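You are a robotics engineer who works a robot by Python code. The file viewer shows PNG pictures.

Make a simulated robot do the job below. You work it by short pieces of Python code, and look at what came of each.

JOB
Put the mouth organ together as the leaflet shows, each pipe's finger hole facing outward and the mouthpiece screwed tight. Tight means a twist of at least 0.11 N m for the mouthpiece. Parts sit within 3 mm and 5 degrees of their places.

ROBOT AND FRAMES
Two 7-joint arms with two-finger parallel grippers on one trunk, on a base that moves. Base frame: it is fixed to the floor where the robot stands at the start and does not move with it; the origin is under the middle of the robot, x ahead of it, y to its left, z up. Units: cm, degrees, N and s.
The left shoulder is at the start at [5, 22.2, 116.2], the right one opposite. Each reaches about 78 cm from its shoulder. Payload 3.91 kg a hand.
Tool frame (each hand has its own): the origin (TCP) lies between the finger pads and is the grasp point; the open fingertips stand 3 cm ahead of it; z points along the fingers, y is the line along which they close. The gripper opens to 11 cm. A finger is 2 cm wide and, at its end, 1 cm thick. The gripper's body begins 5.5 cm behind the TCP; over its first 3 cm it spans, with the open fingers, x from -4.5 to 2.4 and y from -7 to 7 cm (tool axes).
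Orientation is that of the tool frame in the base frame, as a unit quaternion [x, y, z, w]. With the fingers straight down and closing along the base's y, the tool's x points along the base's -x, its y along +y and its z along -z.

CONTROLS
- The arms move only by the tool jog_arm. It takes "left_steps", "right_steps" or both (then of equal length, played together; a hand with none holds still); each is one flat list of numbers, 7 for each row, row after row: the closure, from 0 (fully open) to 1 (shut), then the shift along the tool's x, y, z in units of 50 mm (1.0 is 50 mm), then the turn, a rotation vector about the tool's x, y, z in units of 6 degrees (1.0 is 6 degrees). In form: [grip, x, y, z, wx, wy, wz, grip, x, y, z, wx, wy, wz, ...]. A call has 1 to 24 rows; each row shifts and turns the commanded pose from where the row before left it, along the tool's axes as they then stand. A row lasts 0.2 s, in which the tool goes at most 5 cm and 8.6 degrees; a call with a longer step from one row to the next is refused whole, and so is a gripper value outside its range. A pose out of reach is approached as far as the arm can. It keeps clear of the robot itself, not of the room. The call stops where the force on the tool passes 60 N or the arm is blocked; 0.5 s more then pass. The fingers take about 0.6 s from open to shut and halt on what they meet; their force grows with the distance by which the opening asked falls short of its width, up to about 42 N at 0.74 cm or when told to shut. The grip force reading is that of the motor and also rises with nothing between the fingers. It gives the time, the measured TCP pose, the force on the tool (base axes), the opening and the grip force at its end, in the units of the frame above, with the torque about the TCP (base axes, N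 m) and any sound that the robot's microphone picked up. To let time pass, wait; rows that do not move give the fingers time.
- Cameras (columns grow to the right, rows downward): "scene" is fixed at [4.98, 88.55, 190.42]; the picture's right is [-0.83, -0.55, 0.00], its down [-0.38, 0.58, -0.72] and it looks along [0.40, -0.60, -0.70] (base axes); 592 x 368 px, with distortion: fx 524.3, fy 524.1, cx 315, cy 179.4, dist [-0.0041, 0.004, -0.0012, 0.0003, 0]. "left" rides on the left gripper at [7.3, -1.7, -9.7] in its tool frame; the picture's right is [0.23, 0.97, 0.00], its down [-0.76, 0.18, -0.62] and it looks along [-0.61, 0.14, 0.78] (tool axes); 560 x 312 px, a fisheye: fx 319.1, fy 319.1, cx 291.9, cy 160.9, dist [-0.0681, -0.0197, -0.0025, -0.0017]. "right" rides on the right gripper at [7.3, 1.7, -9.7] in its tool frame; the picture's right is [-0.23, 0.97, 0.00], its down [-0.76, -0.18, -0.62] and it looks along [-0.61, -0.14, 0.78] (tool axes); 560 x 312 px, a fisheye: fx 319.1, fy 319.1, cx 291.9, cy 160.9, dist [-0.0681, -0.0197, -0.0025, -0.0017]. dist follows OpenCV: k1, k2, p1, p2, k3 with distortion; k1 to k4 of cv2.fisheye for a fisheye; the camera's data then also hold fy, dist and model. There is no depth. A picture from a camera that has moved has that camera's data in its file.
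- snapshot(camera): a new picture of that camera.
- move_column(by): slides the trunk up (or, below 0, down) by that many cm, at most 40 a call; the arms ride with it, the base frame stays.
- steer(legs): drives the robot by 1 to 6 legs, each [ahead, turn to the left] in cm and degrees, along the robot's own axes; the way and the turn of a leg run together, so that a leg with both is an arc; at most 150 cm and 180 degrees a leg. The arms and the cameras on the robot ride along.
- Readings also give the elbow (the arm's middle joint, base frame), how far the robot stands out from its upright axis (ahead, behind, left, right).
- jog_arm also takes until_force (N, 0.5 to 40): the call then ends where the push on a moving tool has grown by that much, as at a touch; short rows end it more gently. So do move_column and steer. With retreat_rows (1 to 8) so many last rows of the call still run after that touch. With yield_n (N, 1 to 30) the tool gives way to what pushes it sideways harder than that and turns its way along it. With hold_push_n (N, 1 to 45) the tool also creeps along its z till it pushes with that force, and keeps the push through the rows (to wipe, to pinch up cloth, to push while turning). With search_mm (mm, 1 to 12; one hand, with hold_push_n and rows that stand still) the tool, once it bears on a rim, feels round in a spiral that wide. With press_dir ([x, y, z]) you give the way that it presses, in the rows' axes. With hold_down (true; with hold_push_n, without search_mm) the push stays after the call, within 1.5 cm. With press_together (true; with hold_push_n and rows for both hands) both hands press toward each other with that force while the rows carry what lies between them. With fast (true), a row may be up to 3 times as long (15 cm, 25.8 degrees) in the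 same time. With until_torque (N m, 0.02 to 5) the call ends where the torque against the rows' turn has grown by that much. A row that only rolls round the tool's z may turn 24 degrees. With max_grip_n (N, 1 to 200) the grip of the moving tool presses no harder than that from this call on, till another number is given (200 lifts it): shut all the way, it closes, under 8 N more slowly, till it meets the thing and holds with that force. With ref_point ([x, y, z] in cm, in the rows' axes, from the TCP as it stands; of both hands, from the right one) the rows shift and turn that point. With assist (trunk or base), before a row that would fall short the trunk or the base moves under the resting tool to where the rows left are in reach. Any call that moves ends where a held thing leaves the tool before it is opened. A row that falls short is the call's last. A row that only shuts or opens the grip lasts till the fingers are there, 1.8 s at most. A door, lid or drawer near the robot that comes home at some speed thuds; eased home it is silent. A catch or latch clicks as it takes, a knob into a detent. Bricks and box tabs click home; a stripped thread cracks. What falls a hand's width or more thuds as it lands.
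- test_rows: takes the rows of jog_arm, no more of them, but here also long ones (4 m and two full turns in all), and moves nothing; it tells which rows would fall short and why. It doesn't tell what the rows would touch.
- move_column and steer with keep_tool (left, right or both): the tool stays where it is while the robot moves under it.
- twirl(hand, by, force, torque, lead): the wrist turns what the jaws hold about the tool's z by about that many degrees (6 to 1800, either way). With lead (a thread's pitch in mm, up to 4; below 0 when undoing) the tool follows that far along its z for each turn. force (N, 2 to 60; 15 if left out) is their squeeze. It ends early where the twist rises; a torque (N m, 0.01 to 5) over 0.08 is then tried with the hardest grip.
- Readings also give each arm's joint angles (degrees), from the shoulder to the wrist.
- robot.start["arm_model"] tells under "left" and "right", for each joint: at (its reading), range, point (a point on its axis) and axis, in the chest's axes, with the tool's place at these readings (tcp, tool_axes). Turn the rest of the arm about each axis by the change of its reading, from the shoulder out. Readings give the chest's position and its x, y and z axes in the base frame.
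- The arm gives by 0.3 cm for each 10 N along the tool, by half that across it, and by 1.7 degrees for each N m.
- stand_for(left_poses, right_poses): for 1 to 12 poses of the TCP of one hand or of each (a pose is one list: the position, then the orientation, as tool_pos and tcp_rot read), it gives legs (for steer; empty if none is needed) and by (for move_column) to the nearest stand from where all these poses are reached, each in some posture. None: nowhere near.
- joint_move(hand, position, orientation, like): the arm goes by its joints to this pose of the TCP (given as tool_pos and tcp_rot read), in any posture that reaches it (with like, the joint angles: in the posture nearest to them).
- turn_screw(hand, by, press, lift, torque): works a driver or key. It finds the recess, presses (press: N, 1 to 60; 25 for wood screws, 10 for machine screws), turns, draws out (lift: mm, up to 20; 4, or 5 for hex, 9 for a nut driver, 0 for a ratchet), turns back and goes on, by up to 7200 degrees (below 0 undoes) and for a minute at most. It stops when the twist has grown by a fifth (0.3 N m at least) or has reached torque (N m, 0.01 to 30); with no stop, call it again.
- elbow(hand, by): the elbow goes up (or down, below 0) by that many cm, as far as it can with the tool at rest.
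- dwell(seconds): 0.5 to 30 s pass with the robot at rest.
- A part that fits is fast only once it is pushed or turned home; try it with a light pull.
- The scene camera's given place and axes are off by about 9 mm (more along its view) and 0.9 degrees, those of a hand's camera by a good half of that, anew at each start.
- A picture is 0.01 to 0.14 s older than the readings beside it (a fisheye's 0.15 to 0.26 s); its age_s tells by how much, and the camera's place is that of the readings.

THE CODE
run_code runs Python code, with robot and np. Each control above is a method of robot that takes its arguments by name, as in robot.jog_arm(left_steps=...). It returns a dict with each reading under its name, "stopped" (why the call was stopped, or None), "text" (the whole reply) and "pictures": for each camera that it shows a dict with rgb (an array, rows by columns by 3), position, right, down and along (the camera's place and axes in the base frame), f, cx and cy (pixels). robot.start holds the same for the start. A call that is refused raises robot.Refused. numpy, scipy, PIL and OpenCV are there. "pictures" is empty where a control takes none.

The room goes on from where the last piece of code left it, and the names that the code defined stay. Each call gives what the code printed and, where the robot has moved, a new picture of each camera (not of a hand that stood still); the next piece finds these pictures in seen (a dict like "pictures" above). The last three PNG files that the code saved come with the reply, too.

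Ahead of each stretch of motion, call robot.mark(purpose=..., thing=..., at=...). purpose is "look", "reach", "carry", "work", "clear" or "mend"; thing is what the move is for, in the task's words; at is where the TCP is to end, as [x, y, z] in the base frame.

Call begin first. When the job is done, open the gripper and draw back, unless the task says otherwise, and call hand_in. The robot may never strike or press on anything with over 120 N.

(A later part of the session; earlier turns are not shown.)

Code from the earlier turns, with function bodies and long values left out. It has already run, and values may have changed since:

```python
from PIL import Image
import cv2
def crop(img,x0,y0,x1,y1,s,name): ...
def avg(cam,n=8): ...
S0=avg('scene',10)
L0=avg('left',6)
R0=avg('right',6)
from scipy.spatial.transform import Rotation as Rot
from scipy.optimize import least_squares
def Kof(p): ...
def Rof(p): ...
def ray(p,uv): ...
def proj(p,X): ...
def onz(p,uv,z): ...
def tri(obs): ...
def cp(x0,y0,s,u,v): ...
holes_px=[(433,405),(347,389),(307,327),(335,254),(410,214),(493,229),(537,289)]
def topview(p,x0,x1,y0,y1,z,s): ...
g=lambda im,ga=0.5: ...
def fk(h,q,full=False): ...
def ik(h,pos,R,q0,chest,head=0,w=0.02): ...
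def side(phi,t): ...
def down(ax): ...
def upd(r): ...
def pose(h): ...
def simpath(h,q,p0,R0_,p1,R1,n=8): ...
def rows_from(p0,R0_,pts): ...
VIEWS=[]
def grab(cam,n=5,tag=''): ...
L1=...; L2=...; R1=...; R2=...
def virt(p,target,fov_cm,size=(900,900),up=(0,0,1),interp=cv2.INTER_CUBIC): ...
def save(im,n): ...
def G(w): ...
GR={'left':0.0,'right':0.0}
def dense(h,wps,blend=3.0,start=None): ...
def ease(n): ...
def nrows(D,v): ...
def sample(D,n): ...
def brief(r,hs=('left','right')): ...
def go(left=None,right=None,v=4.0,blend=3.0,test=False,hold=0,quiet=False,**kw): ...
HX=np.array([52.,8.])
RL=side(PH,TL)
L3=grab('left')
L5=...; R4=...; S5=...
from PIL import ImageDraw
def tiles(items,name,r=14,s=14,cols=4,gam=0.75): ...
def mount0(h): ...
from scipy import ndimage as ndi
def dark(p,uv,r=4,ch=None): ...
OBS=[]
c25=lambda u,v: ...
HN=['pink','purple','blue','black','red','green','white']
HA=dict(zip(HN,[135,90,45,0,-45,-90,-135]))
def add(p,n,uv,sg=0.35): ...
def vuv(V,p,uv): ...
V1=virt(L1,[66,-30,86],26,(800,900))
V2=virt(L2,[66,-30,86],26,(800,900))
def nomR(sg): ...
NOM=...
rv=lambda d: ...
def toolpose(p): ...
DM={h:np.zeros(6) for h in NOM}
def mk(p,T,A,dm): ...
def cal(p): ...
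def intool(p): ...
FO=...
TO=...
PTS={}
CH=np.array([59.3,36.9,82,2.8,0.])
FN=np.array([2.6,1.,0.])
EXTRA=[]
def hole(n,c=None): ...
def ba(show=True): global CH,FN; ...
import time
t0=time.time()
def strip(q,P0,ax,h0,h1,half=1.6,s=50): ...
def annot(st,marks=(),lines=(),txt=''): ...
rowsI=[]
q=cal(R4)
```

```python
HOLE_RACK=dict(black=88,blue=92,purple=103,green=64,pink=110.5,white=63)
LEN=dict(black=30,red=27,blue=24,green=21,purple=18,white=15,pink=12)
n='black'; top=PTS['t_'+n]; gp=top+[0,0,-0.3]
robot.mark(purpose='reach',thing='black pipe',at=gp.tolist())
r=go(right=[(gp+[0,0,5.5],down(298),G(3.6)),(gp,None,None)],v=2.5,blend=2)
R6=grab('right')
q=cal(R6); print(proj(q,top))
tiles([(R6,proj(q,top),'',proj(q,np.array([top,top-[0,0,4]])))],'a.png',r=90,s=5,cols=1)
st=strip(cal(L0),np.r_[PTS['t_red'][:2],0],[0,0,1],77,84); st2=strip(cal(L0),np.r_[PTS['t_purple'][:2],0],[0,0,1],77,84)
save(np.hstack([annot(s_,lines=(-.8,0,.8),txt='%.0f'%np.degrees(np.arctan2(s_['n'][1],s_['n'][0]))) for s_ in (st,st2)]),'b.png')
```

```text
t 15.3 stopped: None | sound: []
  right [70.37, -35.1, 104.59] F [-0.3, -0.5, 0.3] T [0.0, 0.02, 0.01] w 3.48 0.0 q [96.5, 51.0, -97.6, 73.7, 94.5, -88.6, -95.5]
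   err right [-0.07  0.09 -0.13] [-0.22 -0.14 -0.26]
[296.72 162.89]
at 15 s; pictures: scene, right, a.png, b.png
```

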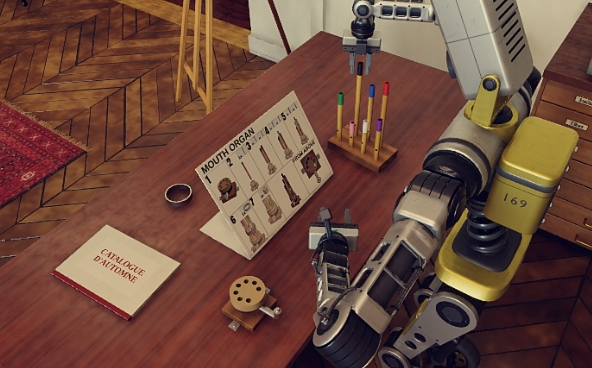

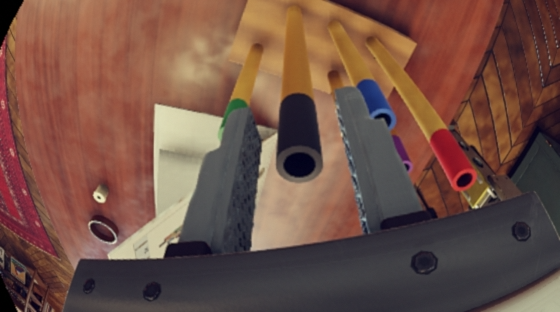

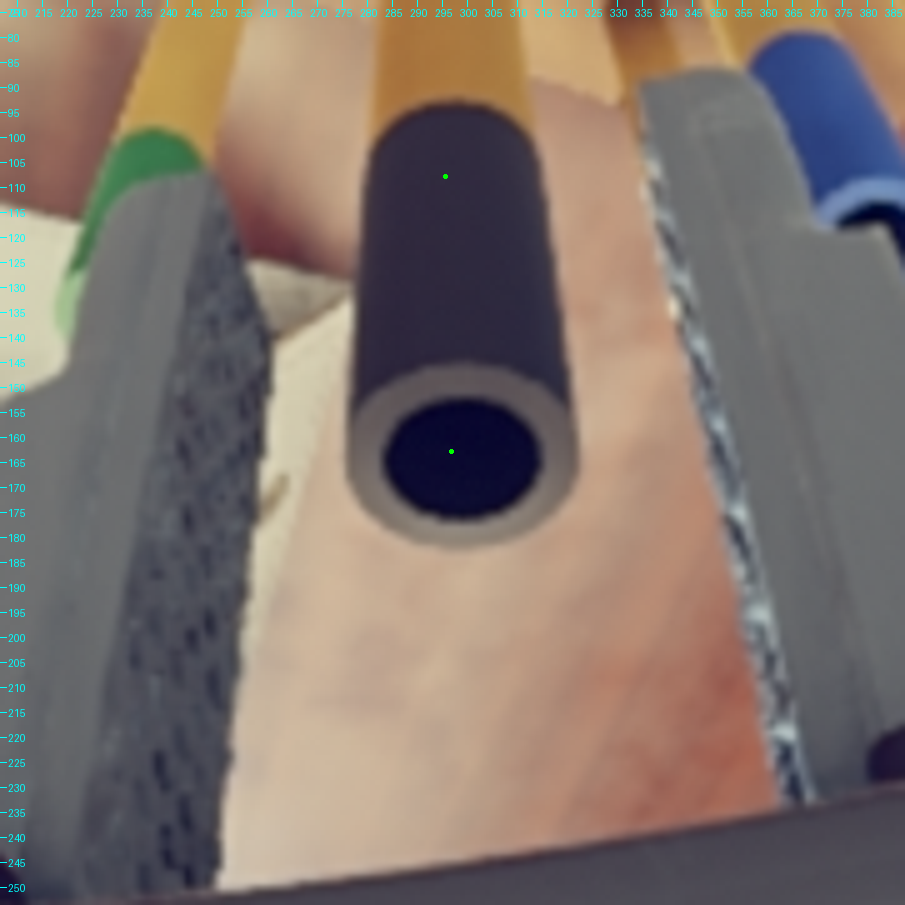

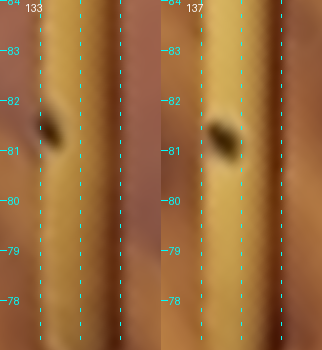

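```python
HOLE_RACK['red']=81
add(R6,'t_black',(299,164.3),.4); add(R6,'t_red',dark(R6,(464,180),10))
FO+=[(R6,1,-1,(249.5,107.3),.7),(R6,1,1,(334,88.8),.7)]
def grip(h,gv,n=1,**kw):
    r=upd(robot.jog_arm(**{h+'_steps':[gv,0,0,0,0,0,0]*n},**kw)); GR[h]=gv; brief(r); return r
r=grip('right',1.0,max_grip_n=20)
robot.mark(purpose='carry',thing='black pipe',at=[52,8,115])
p,R=pose('right')
r=go(right=[(p+[0,0,4],None,None)],v=1.5,until_force=12)
S7=grab('scene'); L7=grab('left'); R7=grab('right')
crop(S7['rgb'],315,30,415,180,7,'a.png'); crop(L7['rgb'],250,0,390,80,8,'b.png')
```

```text
t 17.0 stopped: None | sound: []
  left [47.74, 15.59, 95.62] F [-0.2, 0.1, 0.1] T [-0.02, -0.03, 0.0] w 4.91 0.0 q [-5.9, 80.3, -45.2, 130.7, 28.5, 13.7, -165.5]
  right [70.37, -35.1, 104.6] F [0.0, 0.7, 0.6] T [0.0, -0.01, 0.0] w 1.5 20.6 q [96.6, 51.0, -97.6, 73.7, 94.5, -88.6, -95.5]
t 19.0 stopped: None | sound: []
  right [70.37, -35.15, 108.77] F [-0.4, -0.1, 0.2] T [0.0, 0.03, 0.02] w 1.5 20.4 q [100.1, 50.6, -95.5, 72.7, 95.3, -94.1, -95.9]
   err right [ 0.   -0.05  0.17] [0. 0. 0.]
at 19 s; pictures: scene, right, a.png, b.png
```

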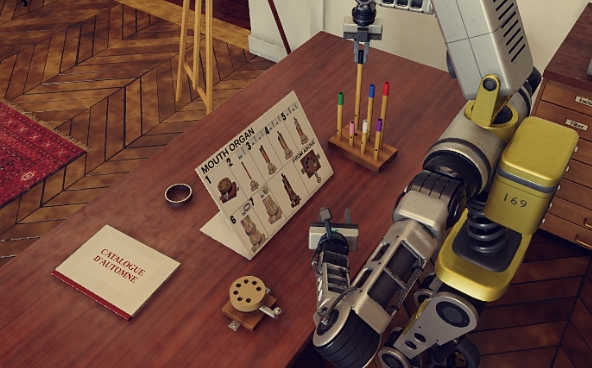

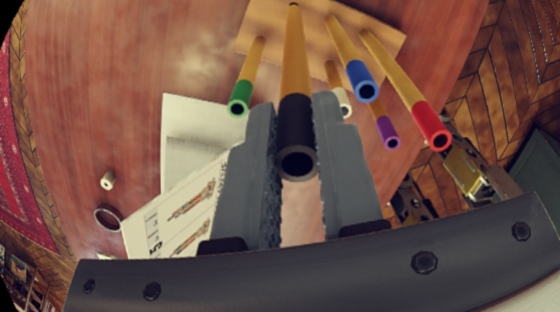

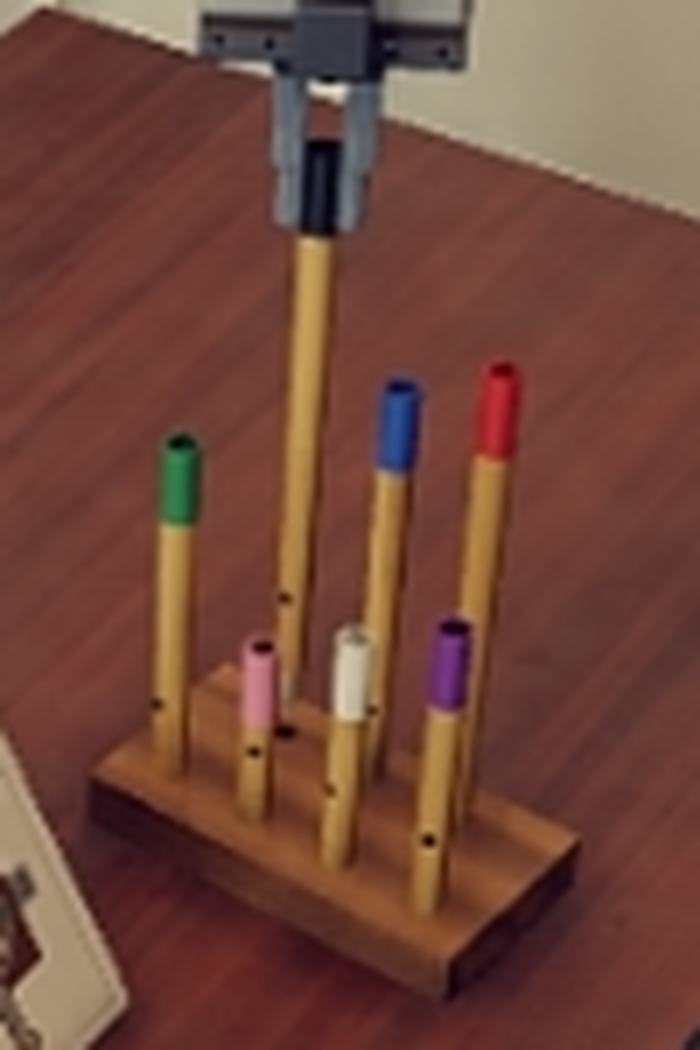

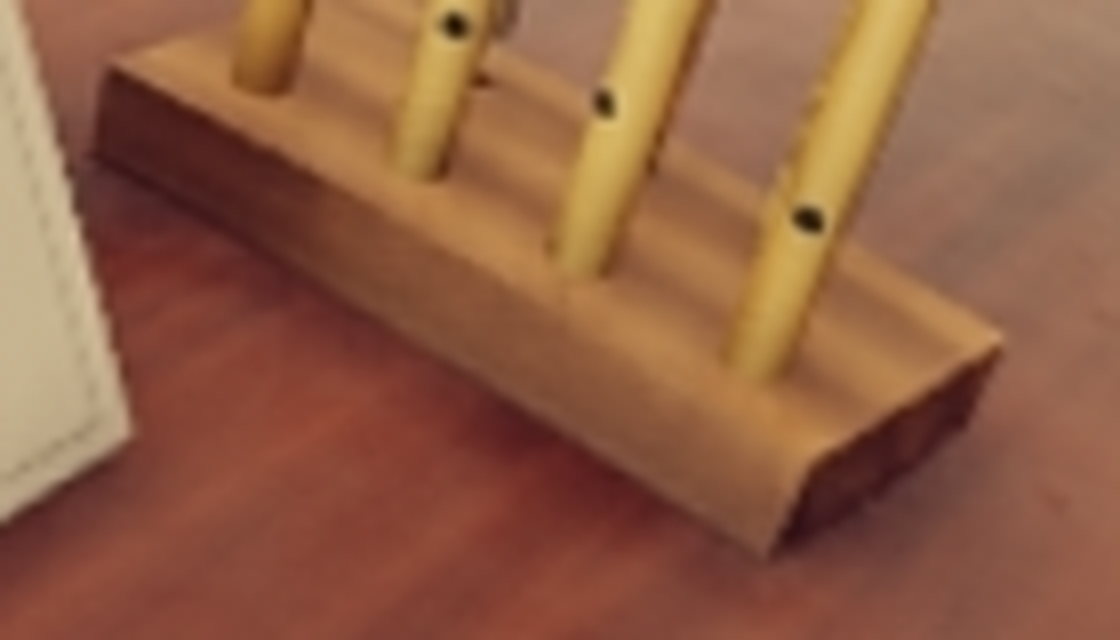

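```python
p,R=pose('right')
W=[([p[0],p[1],119.5],None,None),([65,-22,119.5],None,None),([54.5,2,115.0],down(290),None)]
go(right=W,test=True)
r=go(right=W)
S8=grab('scene'); L8=grab('left',8); R8=grab('right')
crop(L8['rgb'],0,0,560,312,2.5,'a.png')
T,A=toolpose(R8)
save(np.hstack([annot(strip(cal(v),T+A[:,2]*29.6,-A[:,2],-2,12),lines=(-.8,0,.8)) for v in (L8,S8,R8)]),'b.png')
```

```text
15 rows; every row is in reach
t 22.4 stopped: None | sound: []
  right [54.56, 2.1, 115.09] F [-0.5, 0.2, -0.2] T [0.02, 0.03, 0.02] w 1.5 19.9 q [110.0, 12.3, -89.4, 97.7, 110.3, -92.0, -24.4]
   err right [0.06 0.1  0.09] [0.2  0.28 0.2 ]
at 22 s; pictures: scene, right, a.png, b.png
```

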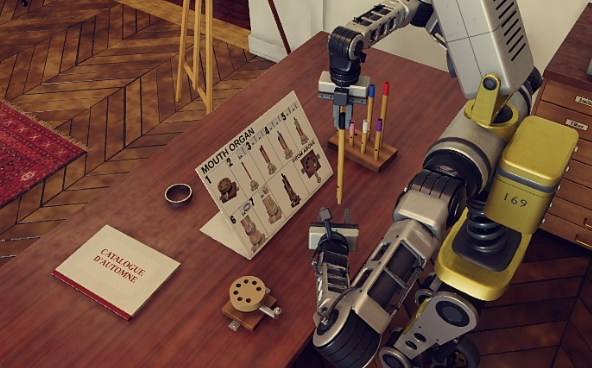

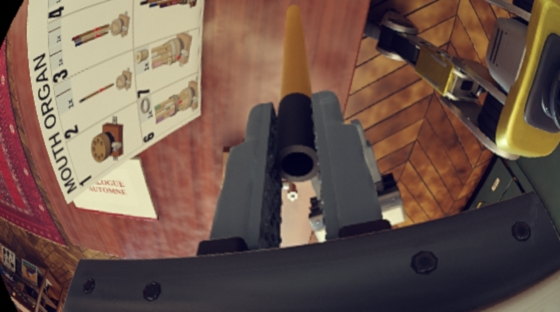

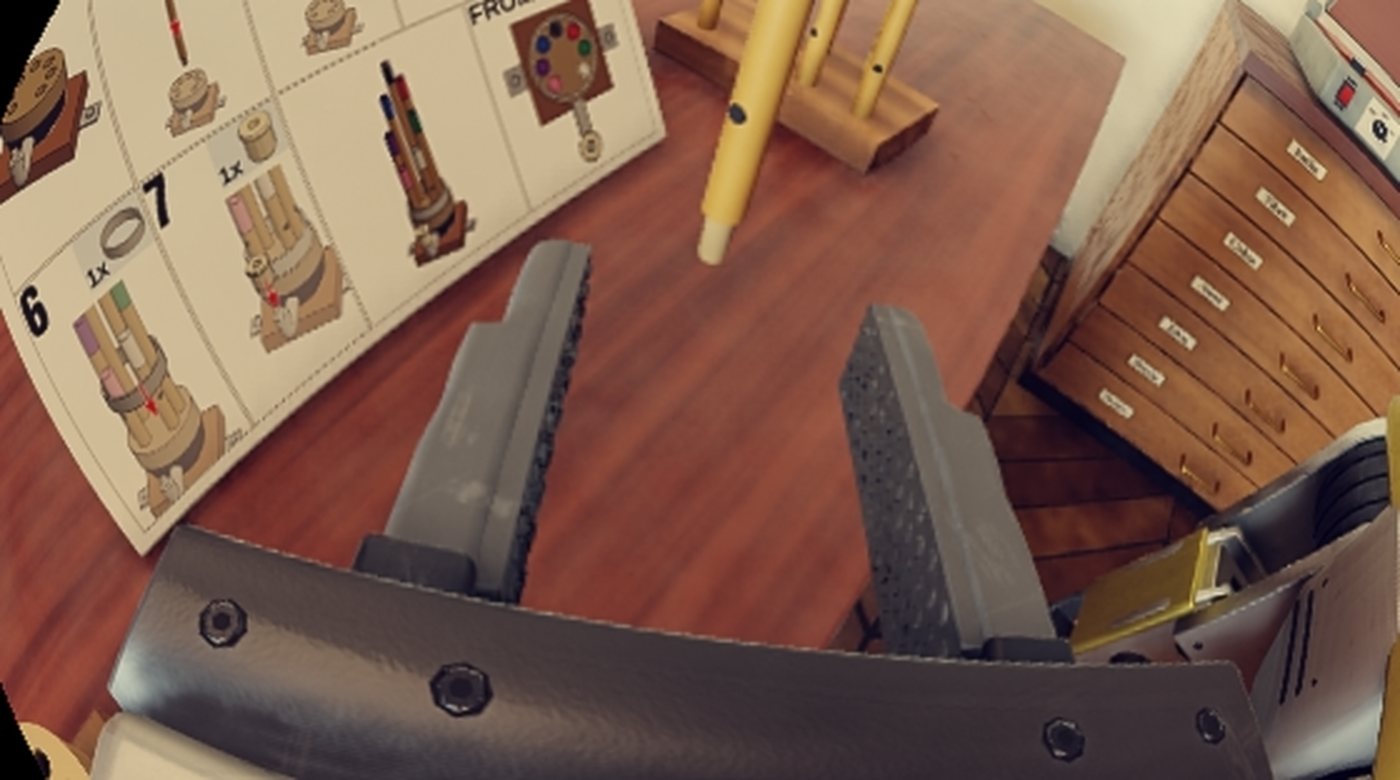

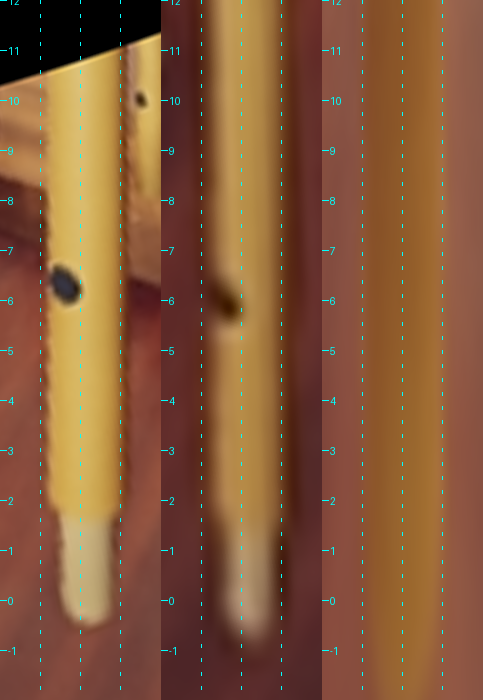

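```python
def edges(st,h0,h1,guess=0.0,rad=0.8):
    m=(st['hs']>=h0)&(st['hs']<=h1); pr=st['im'][m].mean(0); us=st['us']
    y=pr[:,1]-0.6*pr[:,2]-0.15*pr[:,0]
    d=np.gradient(ndi.gaussian_filter1d(y,1.0)); out=[]
    for sg in (-1,1):
        w=np.abs(us-(guess+sg*rad))<0.33; dd=np.where(w,-sg*d,0); i=dd.argmax()
        k=(np.abs(us-us[i])<0.12)&(dd>dd[i]*.4); out.append((us[k]*dd[k]).sum()/dd[k].sum())
    return out
def dot(st,c,h0=5,h1=7.8):
    im=st['im']; y=im[...,0]*.5+im[...,1]*.5; U,Hh=np.meshgrid(st['us'],st['hs'])
    ref=np.median(y[(st['hs']>h0-.5)&(st['hs']<h1+.5)],0)[None,:]; ra=y/np.maximum(ref,1)
    win=(np.abs(U-c)<0.98)&(Hh>h0)&(Hh<h1)
    sm=ndi.gaussian_filter(ra,4); i=np.unravel_index(np.where(win,sm,9).argmin(),y.shape)
    lab,_=ndi.label((ra<(ra[i]+1)/2)&win); m=lab==lab[i]
    return U[m].mean(),Hh[m].mean(),U[m].min(),U[m].max()
def holeaz(q,foot,ax,guess=0.0,hr=((3.8,5.2),(7.2,8.4)),dr=(5,7.8)):
    st=strip(q,foot,ax,-1.5,11.5)
    E=[edges(st,a,b,guess) for a,b in hr]; cs=[np.mean(e) for e in E]; hm=[np.mean(h) for h in hr]
    u,h,u0,u1=dot(st,np.mean(cs),*dr); c=np.polyval(np.polyfit(hm,cs,1),h) if len(hr)>1 else cs[0]
    al=np.radians(np.arange(-85,85,.1)); r_=0.81
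    a=np.degrees(np.interp(u-c,r_*np.sin(al)*st['D']/(st['D']-r_*np.cos(al)),al))
    base=np.degrees(np.arctan2(st['n'][1],st['n'][0])-c/st['D'])
    print('edges',np.round(E,2).tolist(),'c %.2f dot u %.2f (%.2f..%.2f) h %.2f rel %.1f cam az %.1f -> az %.1f'%(c,u-c,u0-c,u1-c,h,a,base,base+a))
    return base+a,annot(st,marks=[(u,h)]+[(e,hh) for ee,hh in zip(E,hm) for e in ee],lines=(0,)),c,st
az,im,c,st=holeaz(cal(L8),T+A[:,2]*29.6,-A[:,2])
def azof(v): return np.degrees(np.arctan2(v[1],v[0]))
print('tool az',azof(A[:,0]),'rack est',88+(azof(A[:,0])-azof(toolpose(R6)[1][:,0])))
m=(st['hs']>3.8)&(st['hs']<5.2); print(np.c_[st['us'],st['im'][m].mean(0)][36:140:3])
save(cv2.resize(im,None,fx=2,fy=2),'a.png')
```

```text
edges [[-0.64, 0.81], [-0.64, 0.78]] c 0.08 dot u -0.39 (-0.72..-0.08) h 6.30 rel -28.2 cam az 113.1 -> az 84.9
tool az -69.79400977239897 rack est 80.42737701821152
[[ -0.88 141.32  76.06  58.94]
 [ -0.82 137.86  73.11  54.51]
 [ -0.76 134.79  72.19  48.53]
 [ -0.7  143.57  85.07  51.17]
 [ -0.64 170.93 117.78  69.16]
 [ -0.58 197.09 149.12  84.93]
 [ -0.52 206.49 162.5   85.64]
 [ -0.46 207.61 166.26  81.43]
 [ -0.4  209.33 169.79  81.49]
 [ -0.34 211.93 173.93  84.95]
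 [ -0.28 213.82 177.45  89.08]
 [ -0.22 214.78 179.88  92.63]
 [ -0.16 215.44 181.72  95.78]
 [ -0.1  215.85 183.02  98.29]
 [ -0.04 216.03 183.65  99.8 ]
 [  0.02 215.73 183.4   99.96]
 [  0.08 214.92 182.28  98.66]
 [  0.14 213.67 180.38  96.22]
 [  0.2  212.09 177.87  93.09]
 [  0.26 210.37 174.99  89.74]
 [  0.32 208.24 171.6   86.1 ]
 [  0.38 205.58 167.74  82.37]
 [  0.44 202.36 163.27  78.6 ]
 [  0.5  198.16 157.46  74.32]
 [  0.56 193.06 150.4   69.86]
 [  0.62 186.67 141.79  65.39]
 [  0.68 177.81 130.53  60.5 ]
 [  0.74 164.98 115.23  54.01]
 [  0.8  146.65  94.31  43.96]
 [  0.86 127.13  71.84  33.  ]
 [  0.92 118.42  59.96  31.14]
 [  0.98 125.15  63.58  41.76]
 [  1.04 135.73  71.74  53.71]
 [  1.1  140.49  75.01  58.66]
 [  1.16 140.33  74.2   58.56]]
at 22 s; pictures: a.png
```

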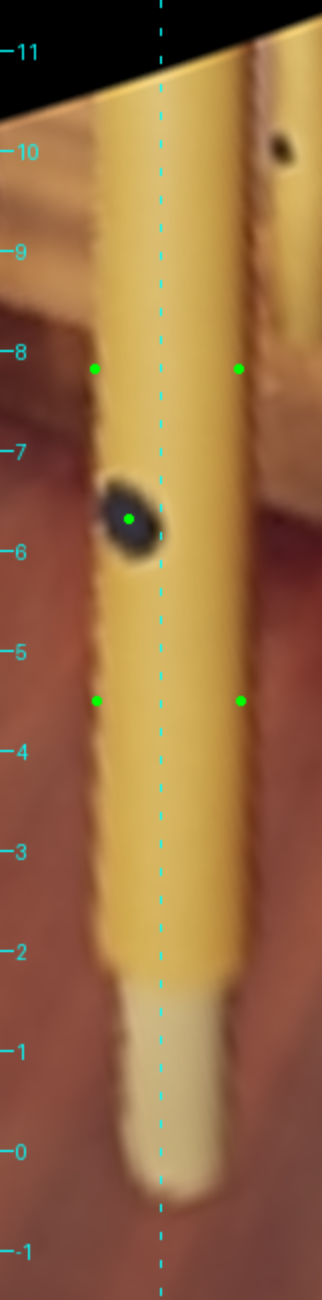

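```python
def edges2(st,h0,h1,guess=0.0):
    m=(st['hs']>=h0)&(st['hs']<=h1); pr=st['im'][m].mean(0); us=st['us']; out=[]
    d=np.linalg.norm(np.gradient(ndi.gaussian_filter1d(pr,1.0,axis=0),axis=0),axis=1)
    l=edges(st,h0,h1,guess)[0]
    db=np.gradient(ndi.gaussian_filter1d(pr[:,2],1.0)); w=np.abs(us-(l+1.6))<0.25; dd=np.where(w,db,0); i=dd.argmax()
    return [l,us[i]]
def holeaz(q,foot,ax,guess=0.0,hr=((3.8,5.2),(7.2,8.4)),dr=(5,7.8),nodot=False):
    st=strip(q,foot,ax,-1.5,11.5)
    E=[edges2(st,a,b,guess) for a,b in hr]; cs=[e[0]+0.8 for e in E]; hm=[np.mean(h) for h in hr]
    u,h,u0,u1=(0,6,0,0) if nodot else dot(st,np.mean(cs),*dr); c=np.polyval(np.polyfit(hm,cs,1),h) if len(hr)>1 else cs[0]
    al=np.radians(np.arange(-85,85,.1)); r_=0.81
    a=np.degrees(np.interp(u-c,r_*np.sin(al)*st['D']/(st['D']-r_*np.cos(al)),al))
    base=np.degrees(np.arctan2(st['n'][1],st['n'][0])-c/st['D'])
    print('edges',np.round(E,2).tolist(),'c %.2f dot u %.2f (%.2f..%.2f) h %.2f rel %.1f cam az %.1f -> az %.1f'%(c,u-c,u0-c,u1-c,h,a,base,base+a))
    return base+a,annot(st,marks=[(u,h)]+[(e,hh) for ee,hh in zip(E,hm) for e in ee],lines=(0,)),c,st
az,im,c,st=holeaz(cal(L8),T+A[:,2]*29.6,-A[:,2])
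OFF=az-azof(A[:,0]); print(OFF)
GZ=2.2; GH=6.0; FZ=85.4
gl=np.r_[HX,FZ+GH]-RL[:,2]*GZ
robot.mark(purpose='carry',thing='black pipe',at=[52,8,115])
pl,_=pose('left')
r=go(right=[([52,8,115.0],down(-OFF),None)],left=[((pl+gl)/2+[-.5,.9,0],RL,None),(gl,RL,G(3.6))],v=3.5)
S9=grab('scene'); L9=grab('left',8); R9=grab('right')
T,A=toolpose(R9)
az,im,c,st=holeaz(cal(L9),T+A[:,2]*29.6,-A[:,2],nodot=True,hr=((2.5,4),(4,6),(7,9)))
Tl,Al=toolpose(L9); print('pipe in left tool',Al.T@(T+A[:,2]*23.6+c*st['e']-Tl))
save(im,'b.png');crop(L9['rgb'],0,0,560,312,2.5,'a.png');crop(R9['rgb'],220,0,420,120,6,'c.png')
```

```text
edges [[-0.64, 0.98], [-0.64, 0.96]] c 0.16 dot u -0.48 (-0.80..-0.16) h 6.30 rel -34.7 cam az 112.9 -> az 78.1
147.9142699199694
t 25.8 stopped: None | sound: []
  left [50.86, 9.73, 91.92] F [0.3, -0.1, 0.7] T [0.02, -0.02, -0.01] w 3.48 0.0 q [8.6, 62.7, -57.5, 122.7, 6.3, 3.3, -148.0]
  right [51.95, 7.79, 115.0] F [-0.1, -0.1, -0.3] T [0.01, 0.02, 0.0] w 1.5 20.4 q [118.7, 1.0, -96.7, 92.5, 118.3, -83.3, 55.9]
   err left [-0.08 -0.11 -0.05] [ 0.35 -0.    0.04]
   err right [-0.05 -0.21  0.  ] [ 0.21 -0.3  -0.04]
edges [[-0.79, 0.84], [-0.81, 0.84], [-0.79, 0.84]] c 0.00 dot u -0.00 (-0.00..-0.00) h 6.00 rel -0.3 cam az 110.4 -> az 110.1
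pipe in left tool [ 0.04 -0.18  2.4 ]
at 26 s; pictures: scene, right, left, b.png, a.png, c.png
```

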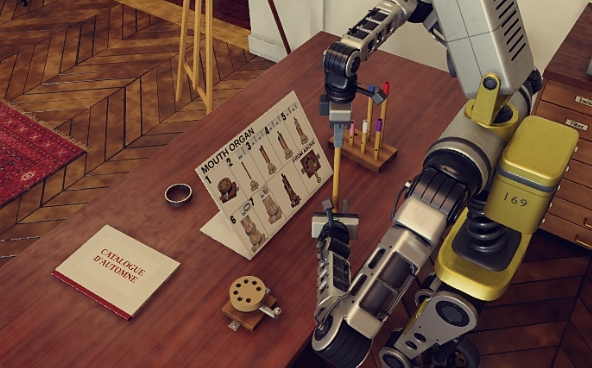

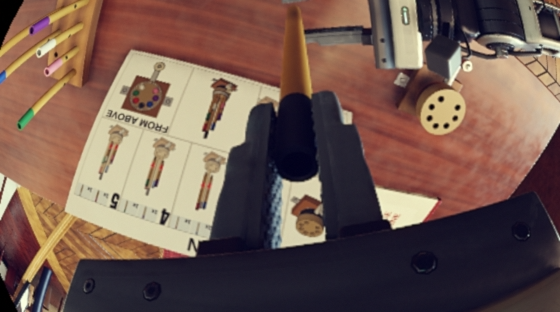

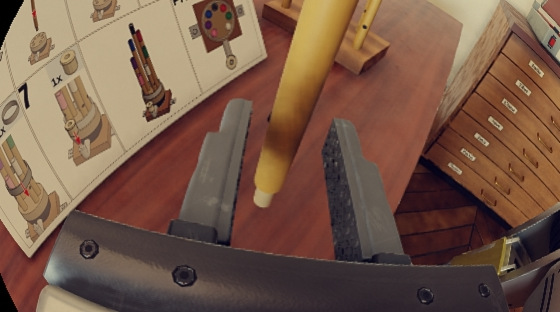

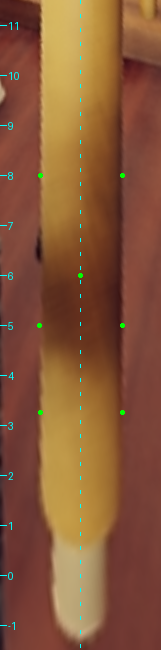

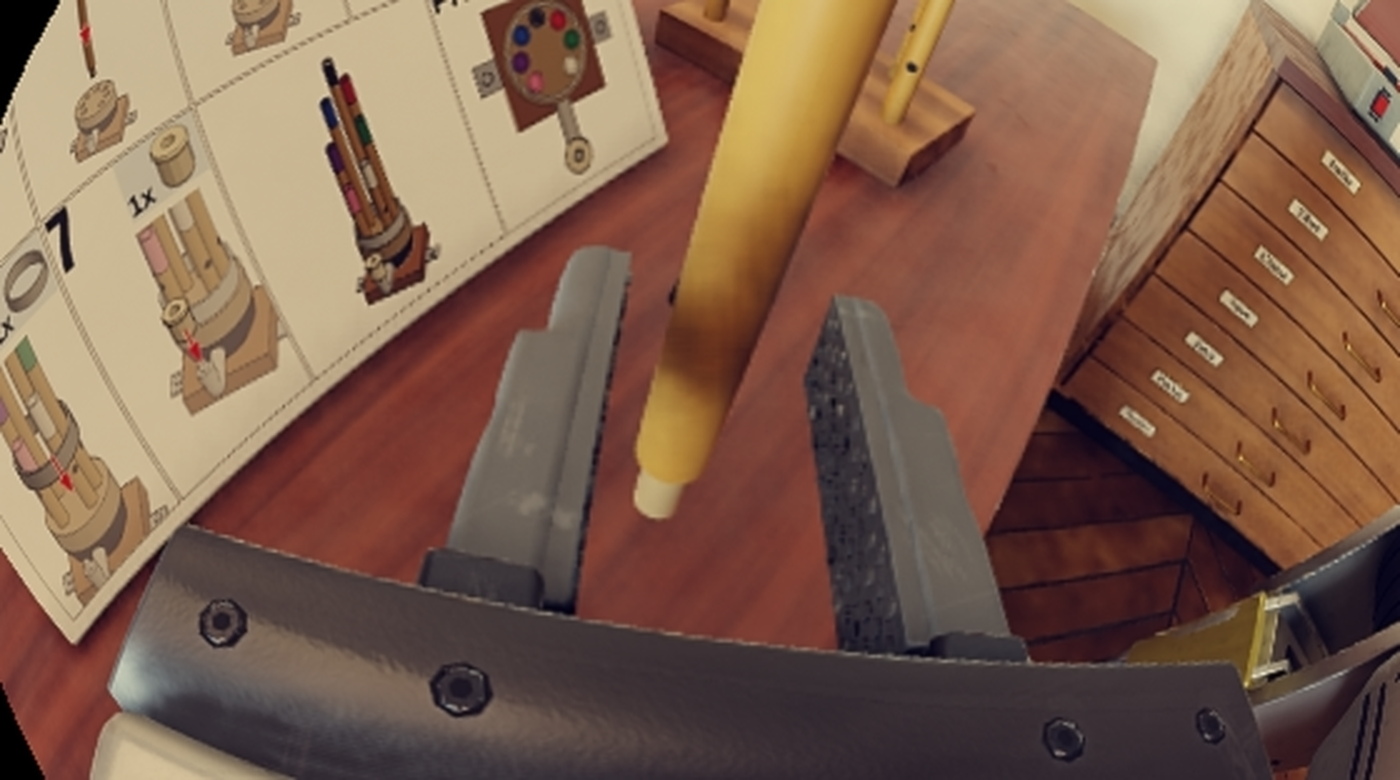

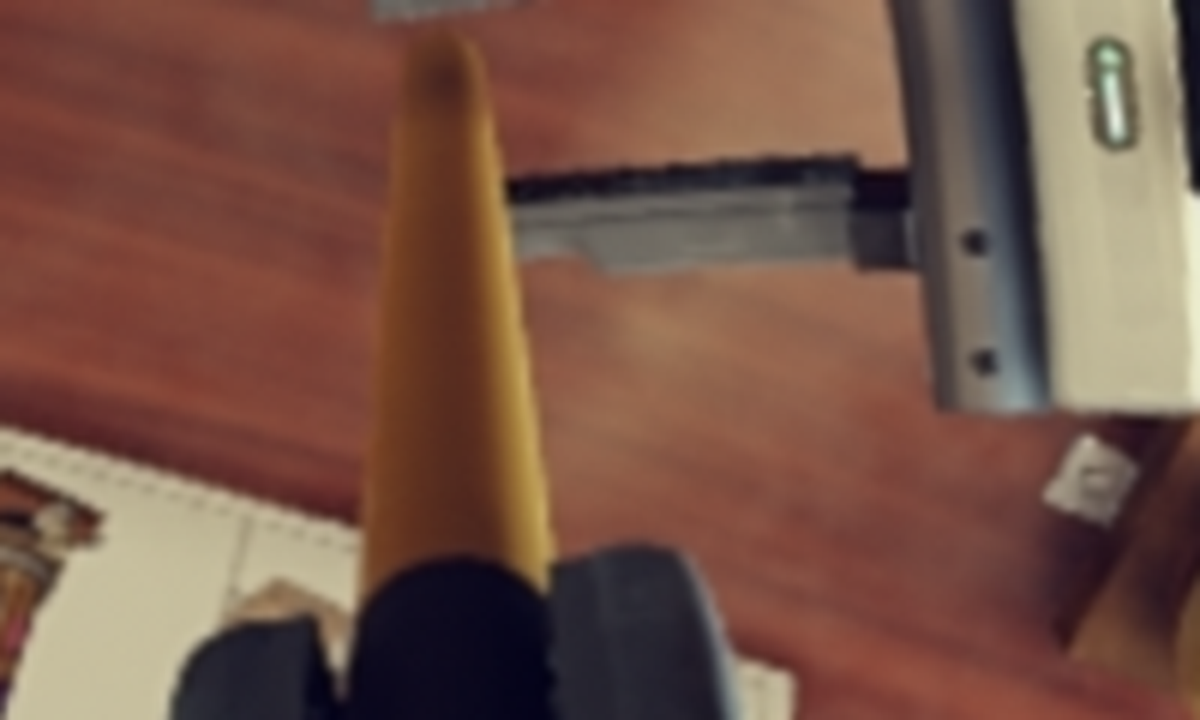

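```python
pl,Rl=pose('left')
robot.mark(purpose='reach',thing='black pipe',at=gl.tolist())
r=upd(robot.jog_arm(left_steps=[G(2.8),0,-0.18/5,0.2/5,0,0,0, 1,0,0,0,0,0,0],max_grip_n=25)); GR['left']=1; brief(r)
S10=grab('scene'); L10=grab('left',8); R10=grab('right')
T,A=toolpose(R10); Tl,Al=toolpose(L10)
st=strip(cal(L10),T+A[:,2]*29.6,-A[:,2],-1.5,11.5); print([edges2(st,a,a+1) for a in (7.5,9,10.3)])
print('pipe in left tool',Al.T@(T+A[:,2]*23.6-Tl))
crop(L10['rgb'],0,0,560,312,2.5,'a.png'); save(annot(st,lines=(-.8,0,.8)),'b.png')
q=cal(R9)
for n in HN:
    uv=proj(q,hole(n)); m=dark(R9,uv,4); print(n,m-uv); add(R9,'h_'+n,m)
for n in ('purple','green'):
    uv=proj(q,PTS['t_'+n]); m=dark(R9,uv,4); print(n,m-uv)
```

```text
t 27.3 stopped: None | sound: []
  left [51.08, 9.76, 92.01] F [0.7, -1.1, 0.6] T [0.0, -0.01, -0.01] w 1.45 24.3 q [9.6, 62.4, -58.2, 122.4, 6.3, 3.2, -147.7]
  right [51.96, 7.81, 114.99] F [0.3, -0.2, -0.2] T [-0.02, -0.01, -0.01] w 1.5 19.6 q [118.7, 1.0, -96.7, 92.5, 118.3, -83.3, 55.9]
[[np.float64(-0.7799314563673062), np.float64(0.86)], [np.float64(-0.7729138370860674), np.float64(0.86)], [np.float64(-0.7793780109507079), np.float64(0.88)]]
pipe in left tool [ 0.01 -0.01  2.28]
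pink [-0.98  1.51]
purple [-1.04  1.38]
blue [-1.17  1.5 ]
black [-1.18  1.39]
red [-1.18  1.37]
green [-1.   1.3]
white [-0.96  1.38]
purple [-0.2  -0.53]
green [-0.76 -0.21]
at 27 s; pictures: scene, left, a.png, b.png
```

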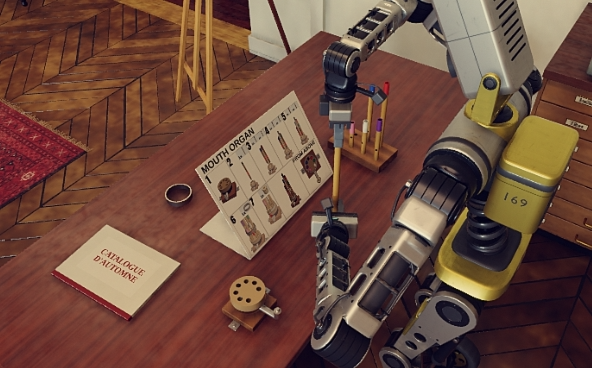

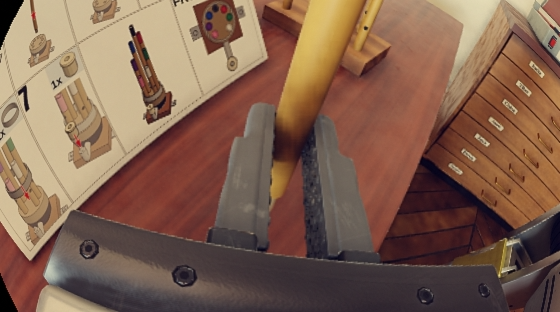

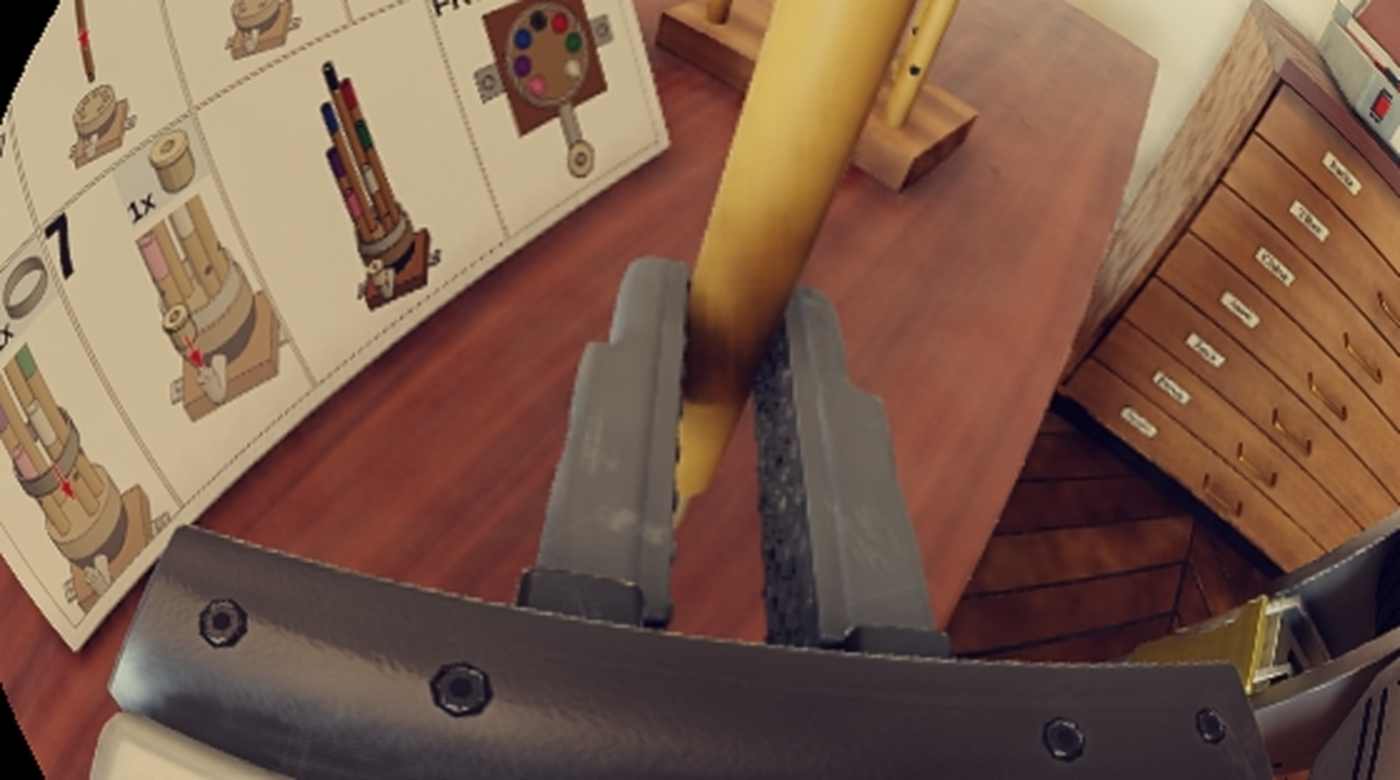

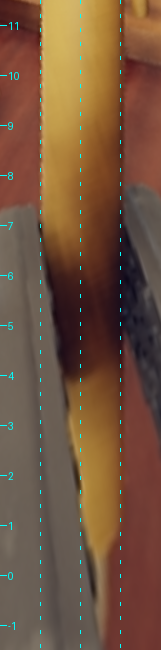

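```python
def inhand(Rv,Lv,L,off,topz=-0.4):
    T,A=toolpose(Rv); Tl,Al=toolpose(Lv)
    foot=Al.T@(T+A[:,2]*(L+topz)-Tl); ax=Al.T@(-A[:,2]); foot[1]=0; ax[1]=0; ax/=np.linalg.norm(ax)
    hz=np.radians(azof(A[:,0])+off); hd=Al.T@np.array([np.cos(hz),np.sin(hz),0]); hd-=ax*(hd@ax); hd/=np.linalg.norm(hd)
    print('foot',foot,'tilt',np.degrees(np.arctan2(-ax[2],ax[0])),'hole az now',np.degrees(hz))
    return dict(foot=foot,ax=ax,hd=hd)
def place_pose(n,ih,dz,hp=None):
    a=np.radians(HA[n]+CH[4]); o=np.array([np.cos(a),np.sin(a),0]); z=np.array([0,0,1.])
    R=np.c_[o,np.cross(z,o),z]@np.c_[ih['hd'],np.cross(ih['ax'],ih['hd']),ih['ax']].T
    return (hole(n) if hp is None else hp)+[0,0,dz]-R@ih['foot'],R
ba(False)
IH=inhand(R10,L10,30,148.7)
n='black'
robot.mark(purpose='clear',thing='black pipe',at=[52,7,120])
pr,Rr=pose('right')
r=upd(robot.jog_arm(right_steps=[G(3.6),0,0,0,0,0,0]+sum([[G(3.6),0,0,-d/5,0,0,0] for d in (1.2,2.2,1.4)],[]))); GR['right']=G(3.6); brief(r)
pp,Rp=place_pose(n,IH,0.9); print(pp,azof(Rp[:,2]))
robot.mark(purpose='carry',thing='black pipe',at=(pp-[0,0,2.9]).tolist())
W=[(pp+[0,0,2.8],Rp,None),(pp,None,None)]
go(left=W,test=True)
r=go(left=W,blend=2.5)
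S11=grab('scene'); L11=grab('left',8); R11=grab('right')
def overlay(p,pts,name,box=(0,0,560,312),s=2.5,gam=1,q=None):
    q=cal(p) if q is None else q
    im=Image.fromarray(g(p['rgb'],gam).astype(np.uint8)).crop(box).resize((int((box[2]-box[0])*s),int((box[3]-box[1])*s)),Image.BICUBIC); d=ImageDraw.Draw(im)
    for u,v in np.atleast_2d(proj(q,np.array(pts))):
        x,y=(u-box[0]+.5)*s,(v-box[1]+.5)*s; d.ellipse([x-1,y-1,x+1,y+1],fill='lime')
    im.save(name)
def circ(c,r,k=24): a=np.linspace(0,2*np.pi,k,endpoint=False); return np.array(c)+r*np.c_[np.cos(a),np.sin(a),0*a]
def chestpts(): return np.vstack([circ(hole(n),.58,12) for n in HN]+[circ(CH[:3],4.6,48)])
overlay(L11,chestpts(),'a.png')
Tl,Al=toolpose(L11)
save(np.hstack([annot(strip(cal(v),hole(n),[0,0,1],-2,14),lines=(-.8,0,.8)) for v in (L11,S11,R11)]+[annot(strip(cal(v),hole(n),[0,0,1],16,32),lines=(-.8,0,.8)) for v in (S11,R11)]),'b.png')
```

```text
DM {'left': array([ 0.27, -0.04,  0.34, -0.43,  0.36, -0.28]), 'right': array([-0.42, -0.33,  0.64, -0.21,  0.4 , -0.02]), 'scene': array([-0.33,  0.07, -0.25, -0.07, -0.04, -0.01])} 
sd [0.05 0.03 0.13 0.08 0.12 0.09 0.05 0.03 0.13 0.09 0.11 0.09 0.44 0.45 0.51 0.17 0.2  0.1 ] 
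CH [59.01 36.81 81.85  2.79 -0.21] [0.09 0.14 0.15 0.02 0.25] FN [2.94 0.98 0.11] [0.12 0.02 0.02]
foot [-5.78  0.    3.88] tilt 15.40144850942925 hole az now 0.7476800192656583
t 28.7 stopped: None | sound: []
  left [51.09, 9.75, 92.0] F [0.9, -0.3, -0.8] T [-0.01, -0.02, 0.02] w 1.44 24.6 q [9.6, 62.4, -58.2, 122.4, 6.3, 3.2, -147.7]
  right [51.95, 7.77, 119.88] F [-0.2, 0.0, -0.1] T [-0.01, 0.02, -0.03] w 3.61 0.0 q [122.9, 1.1, -93.2, 88.1, 122.6, -88.8, 53.5]
[60.73 38.73 89.35] -60.93974850997111
10 rows; every row is in reach
t 31.1 stopped: None | sound: []
  left [60.61, 38.69, 89.26] F [-0.2, 1.1, -0.5] T [0.02, 0.03, 0.01] w 1.44 25.5 q [26.8, 69.2, -61.2, 64.8, -5.0, 64.3, -123.9]
   err left [-0.12 -0.04 -0.09] [-0.19 -0.04  0.28]
at 31 s; pictures: scene, right, left, a.png, b.png
```

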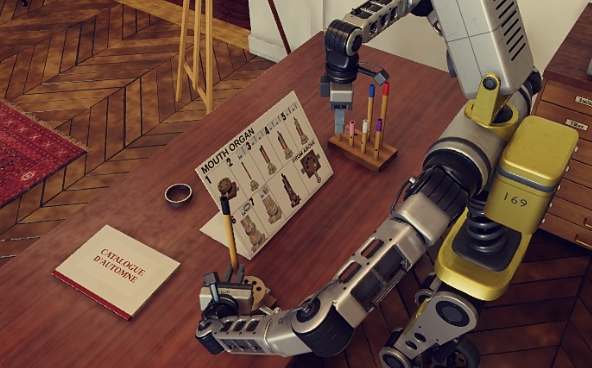

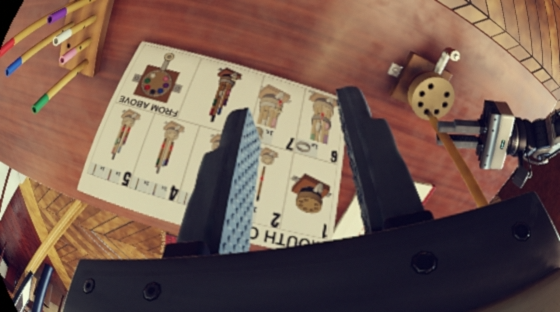

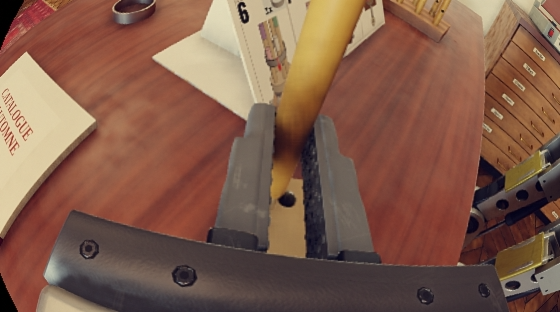

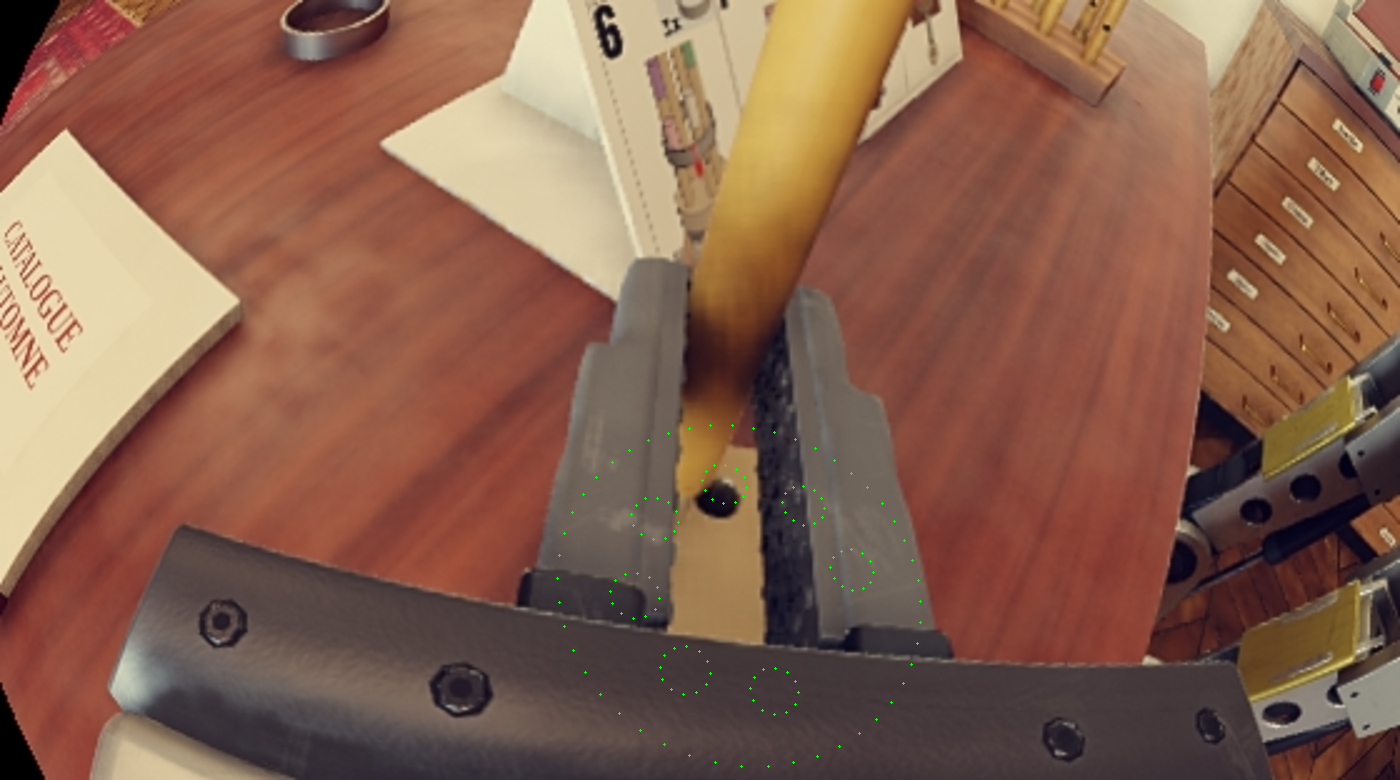

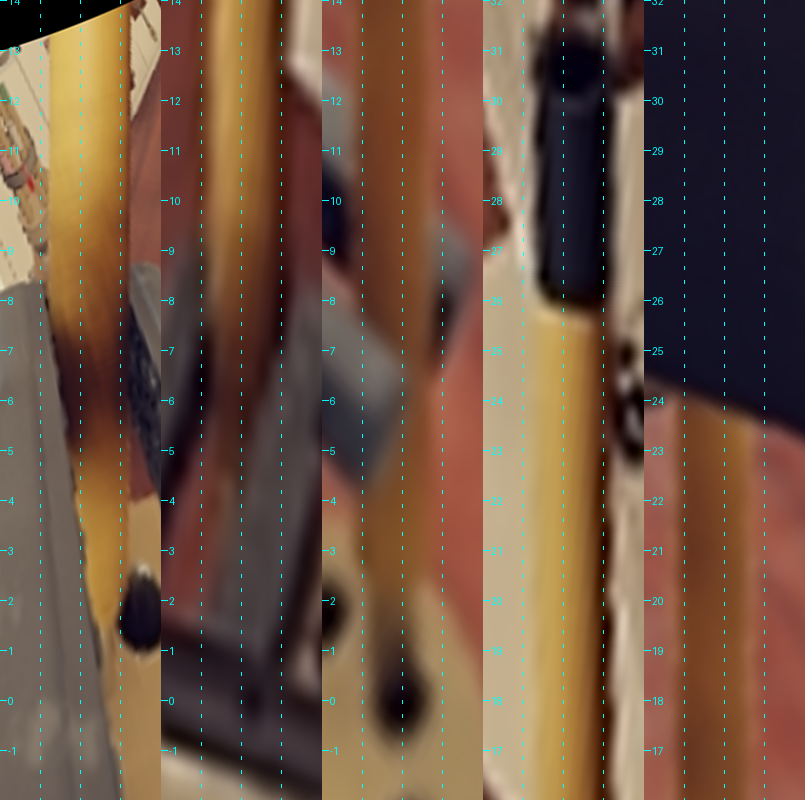

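```python
q=cal(R11)
for m_ in HN:
    if m_=='black': continue
    uv=proj(q,hole(m_)); m=dark(R11,uv,4); print(m_,m-uv); add(R11,'h_'+m_,m)
its=[(L11,proj(cal(L11),hole('red')))]+[(L11,proj(cal(L11),PTS[k])) for k in ('rk1','rk2','tabc','lfR')]
its+=[(R11,proj(q,PTS[k])) for k in ('t_green','t_purple','t_white','t_pink','t_blue','lfR')]+[(R9,proj(cal(R9),PTS[k])) for k in ('t_green','t_purple','t_white','t_pink','lfR')]
tiles(its,'a.png',r=16,s=11,cols=4)
```

```text
pink [ 0.17 -0.1 ]
purple [ 0.07 -0.14]
blue [ 0.01 -0.16]
red [ 0.21 -0.09]
green [ 0.17 -0.08]
white [ 0.17 -0.09]
at 31 s; pictures: a.png
```

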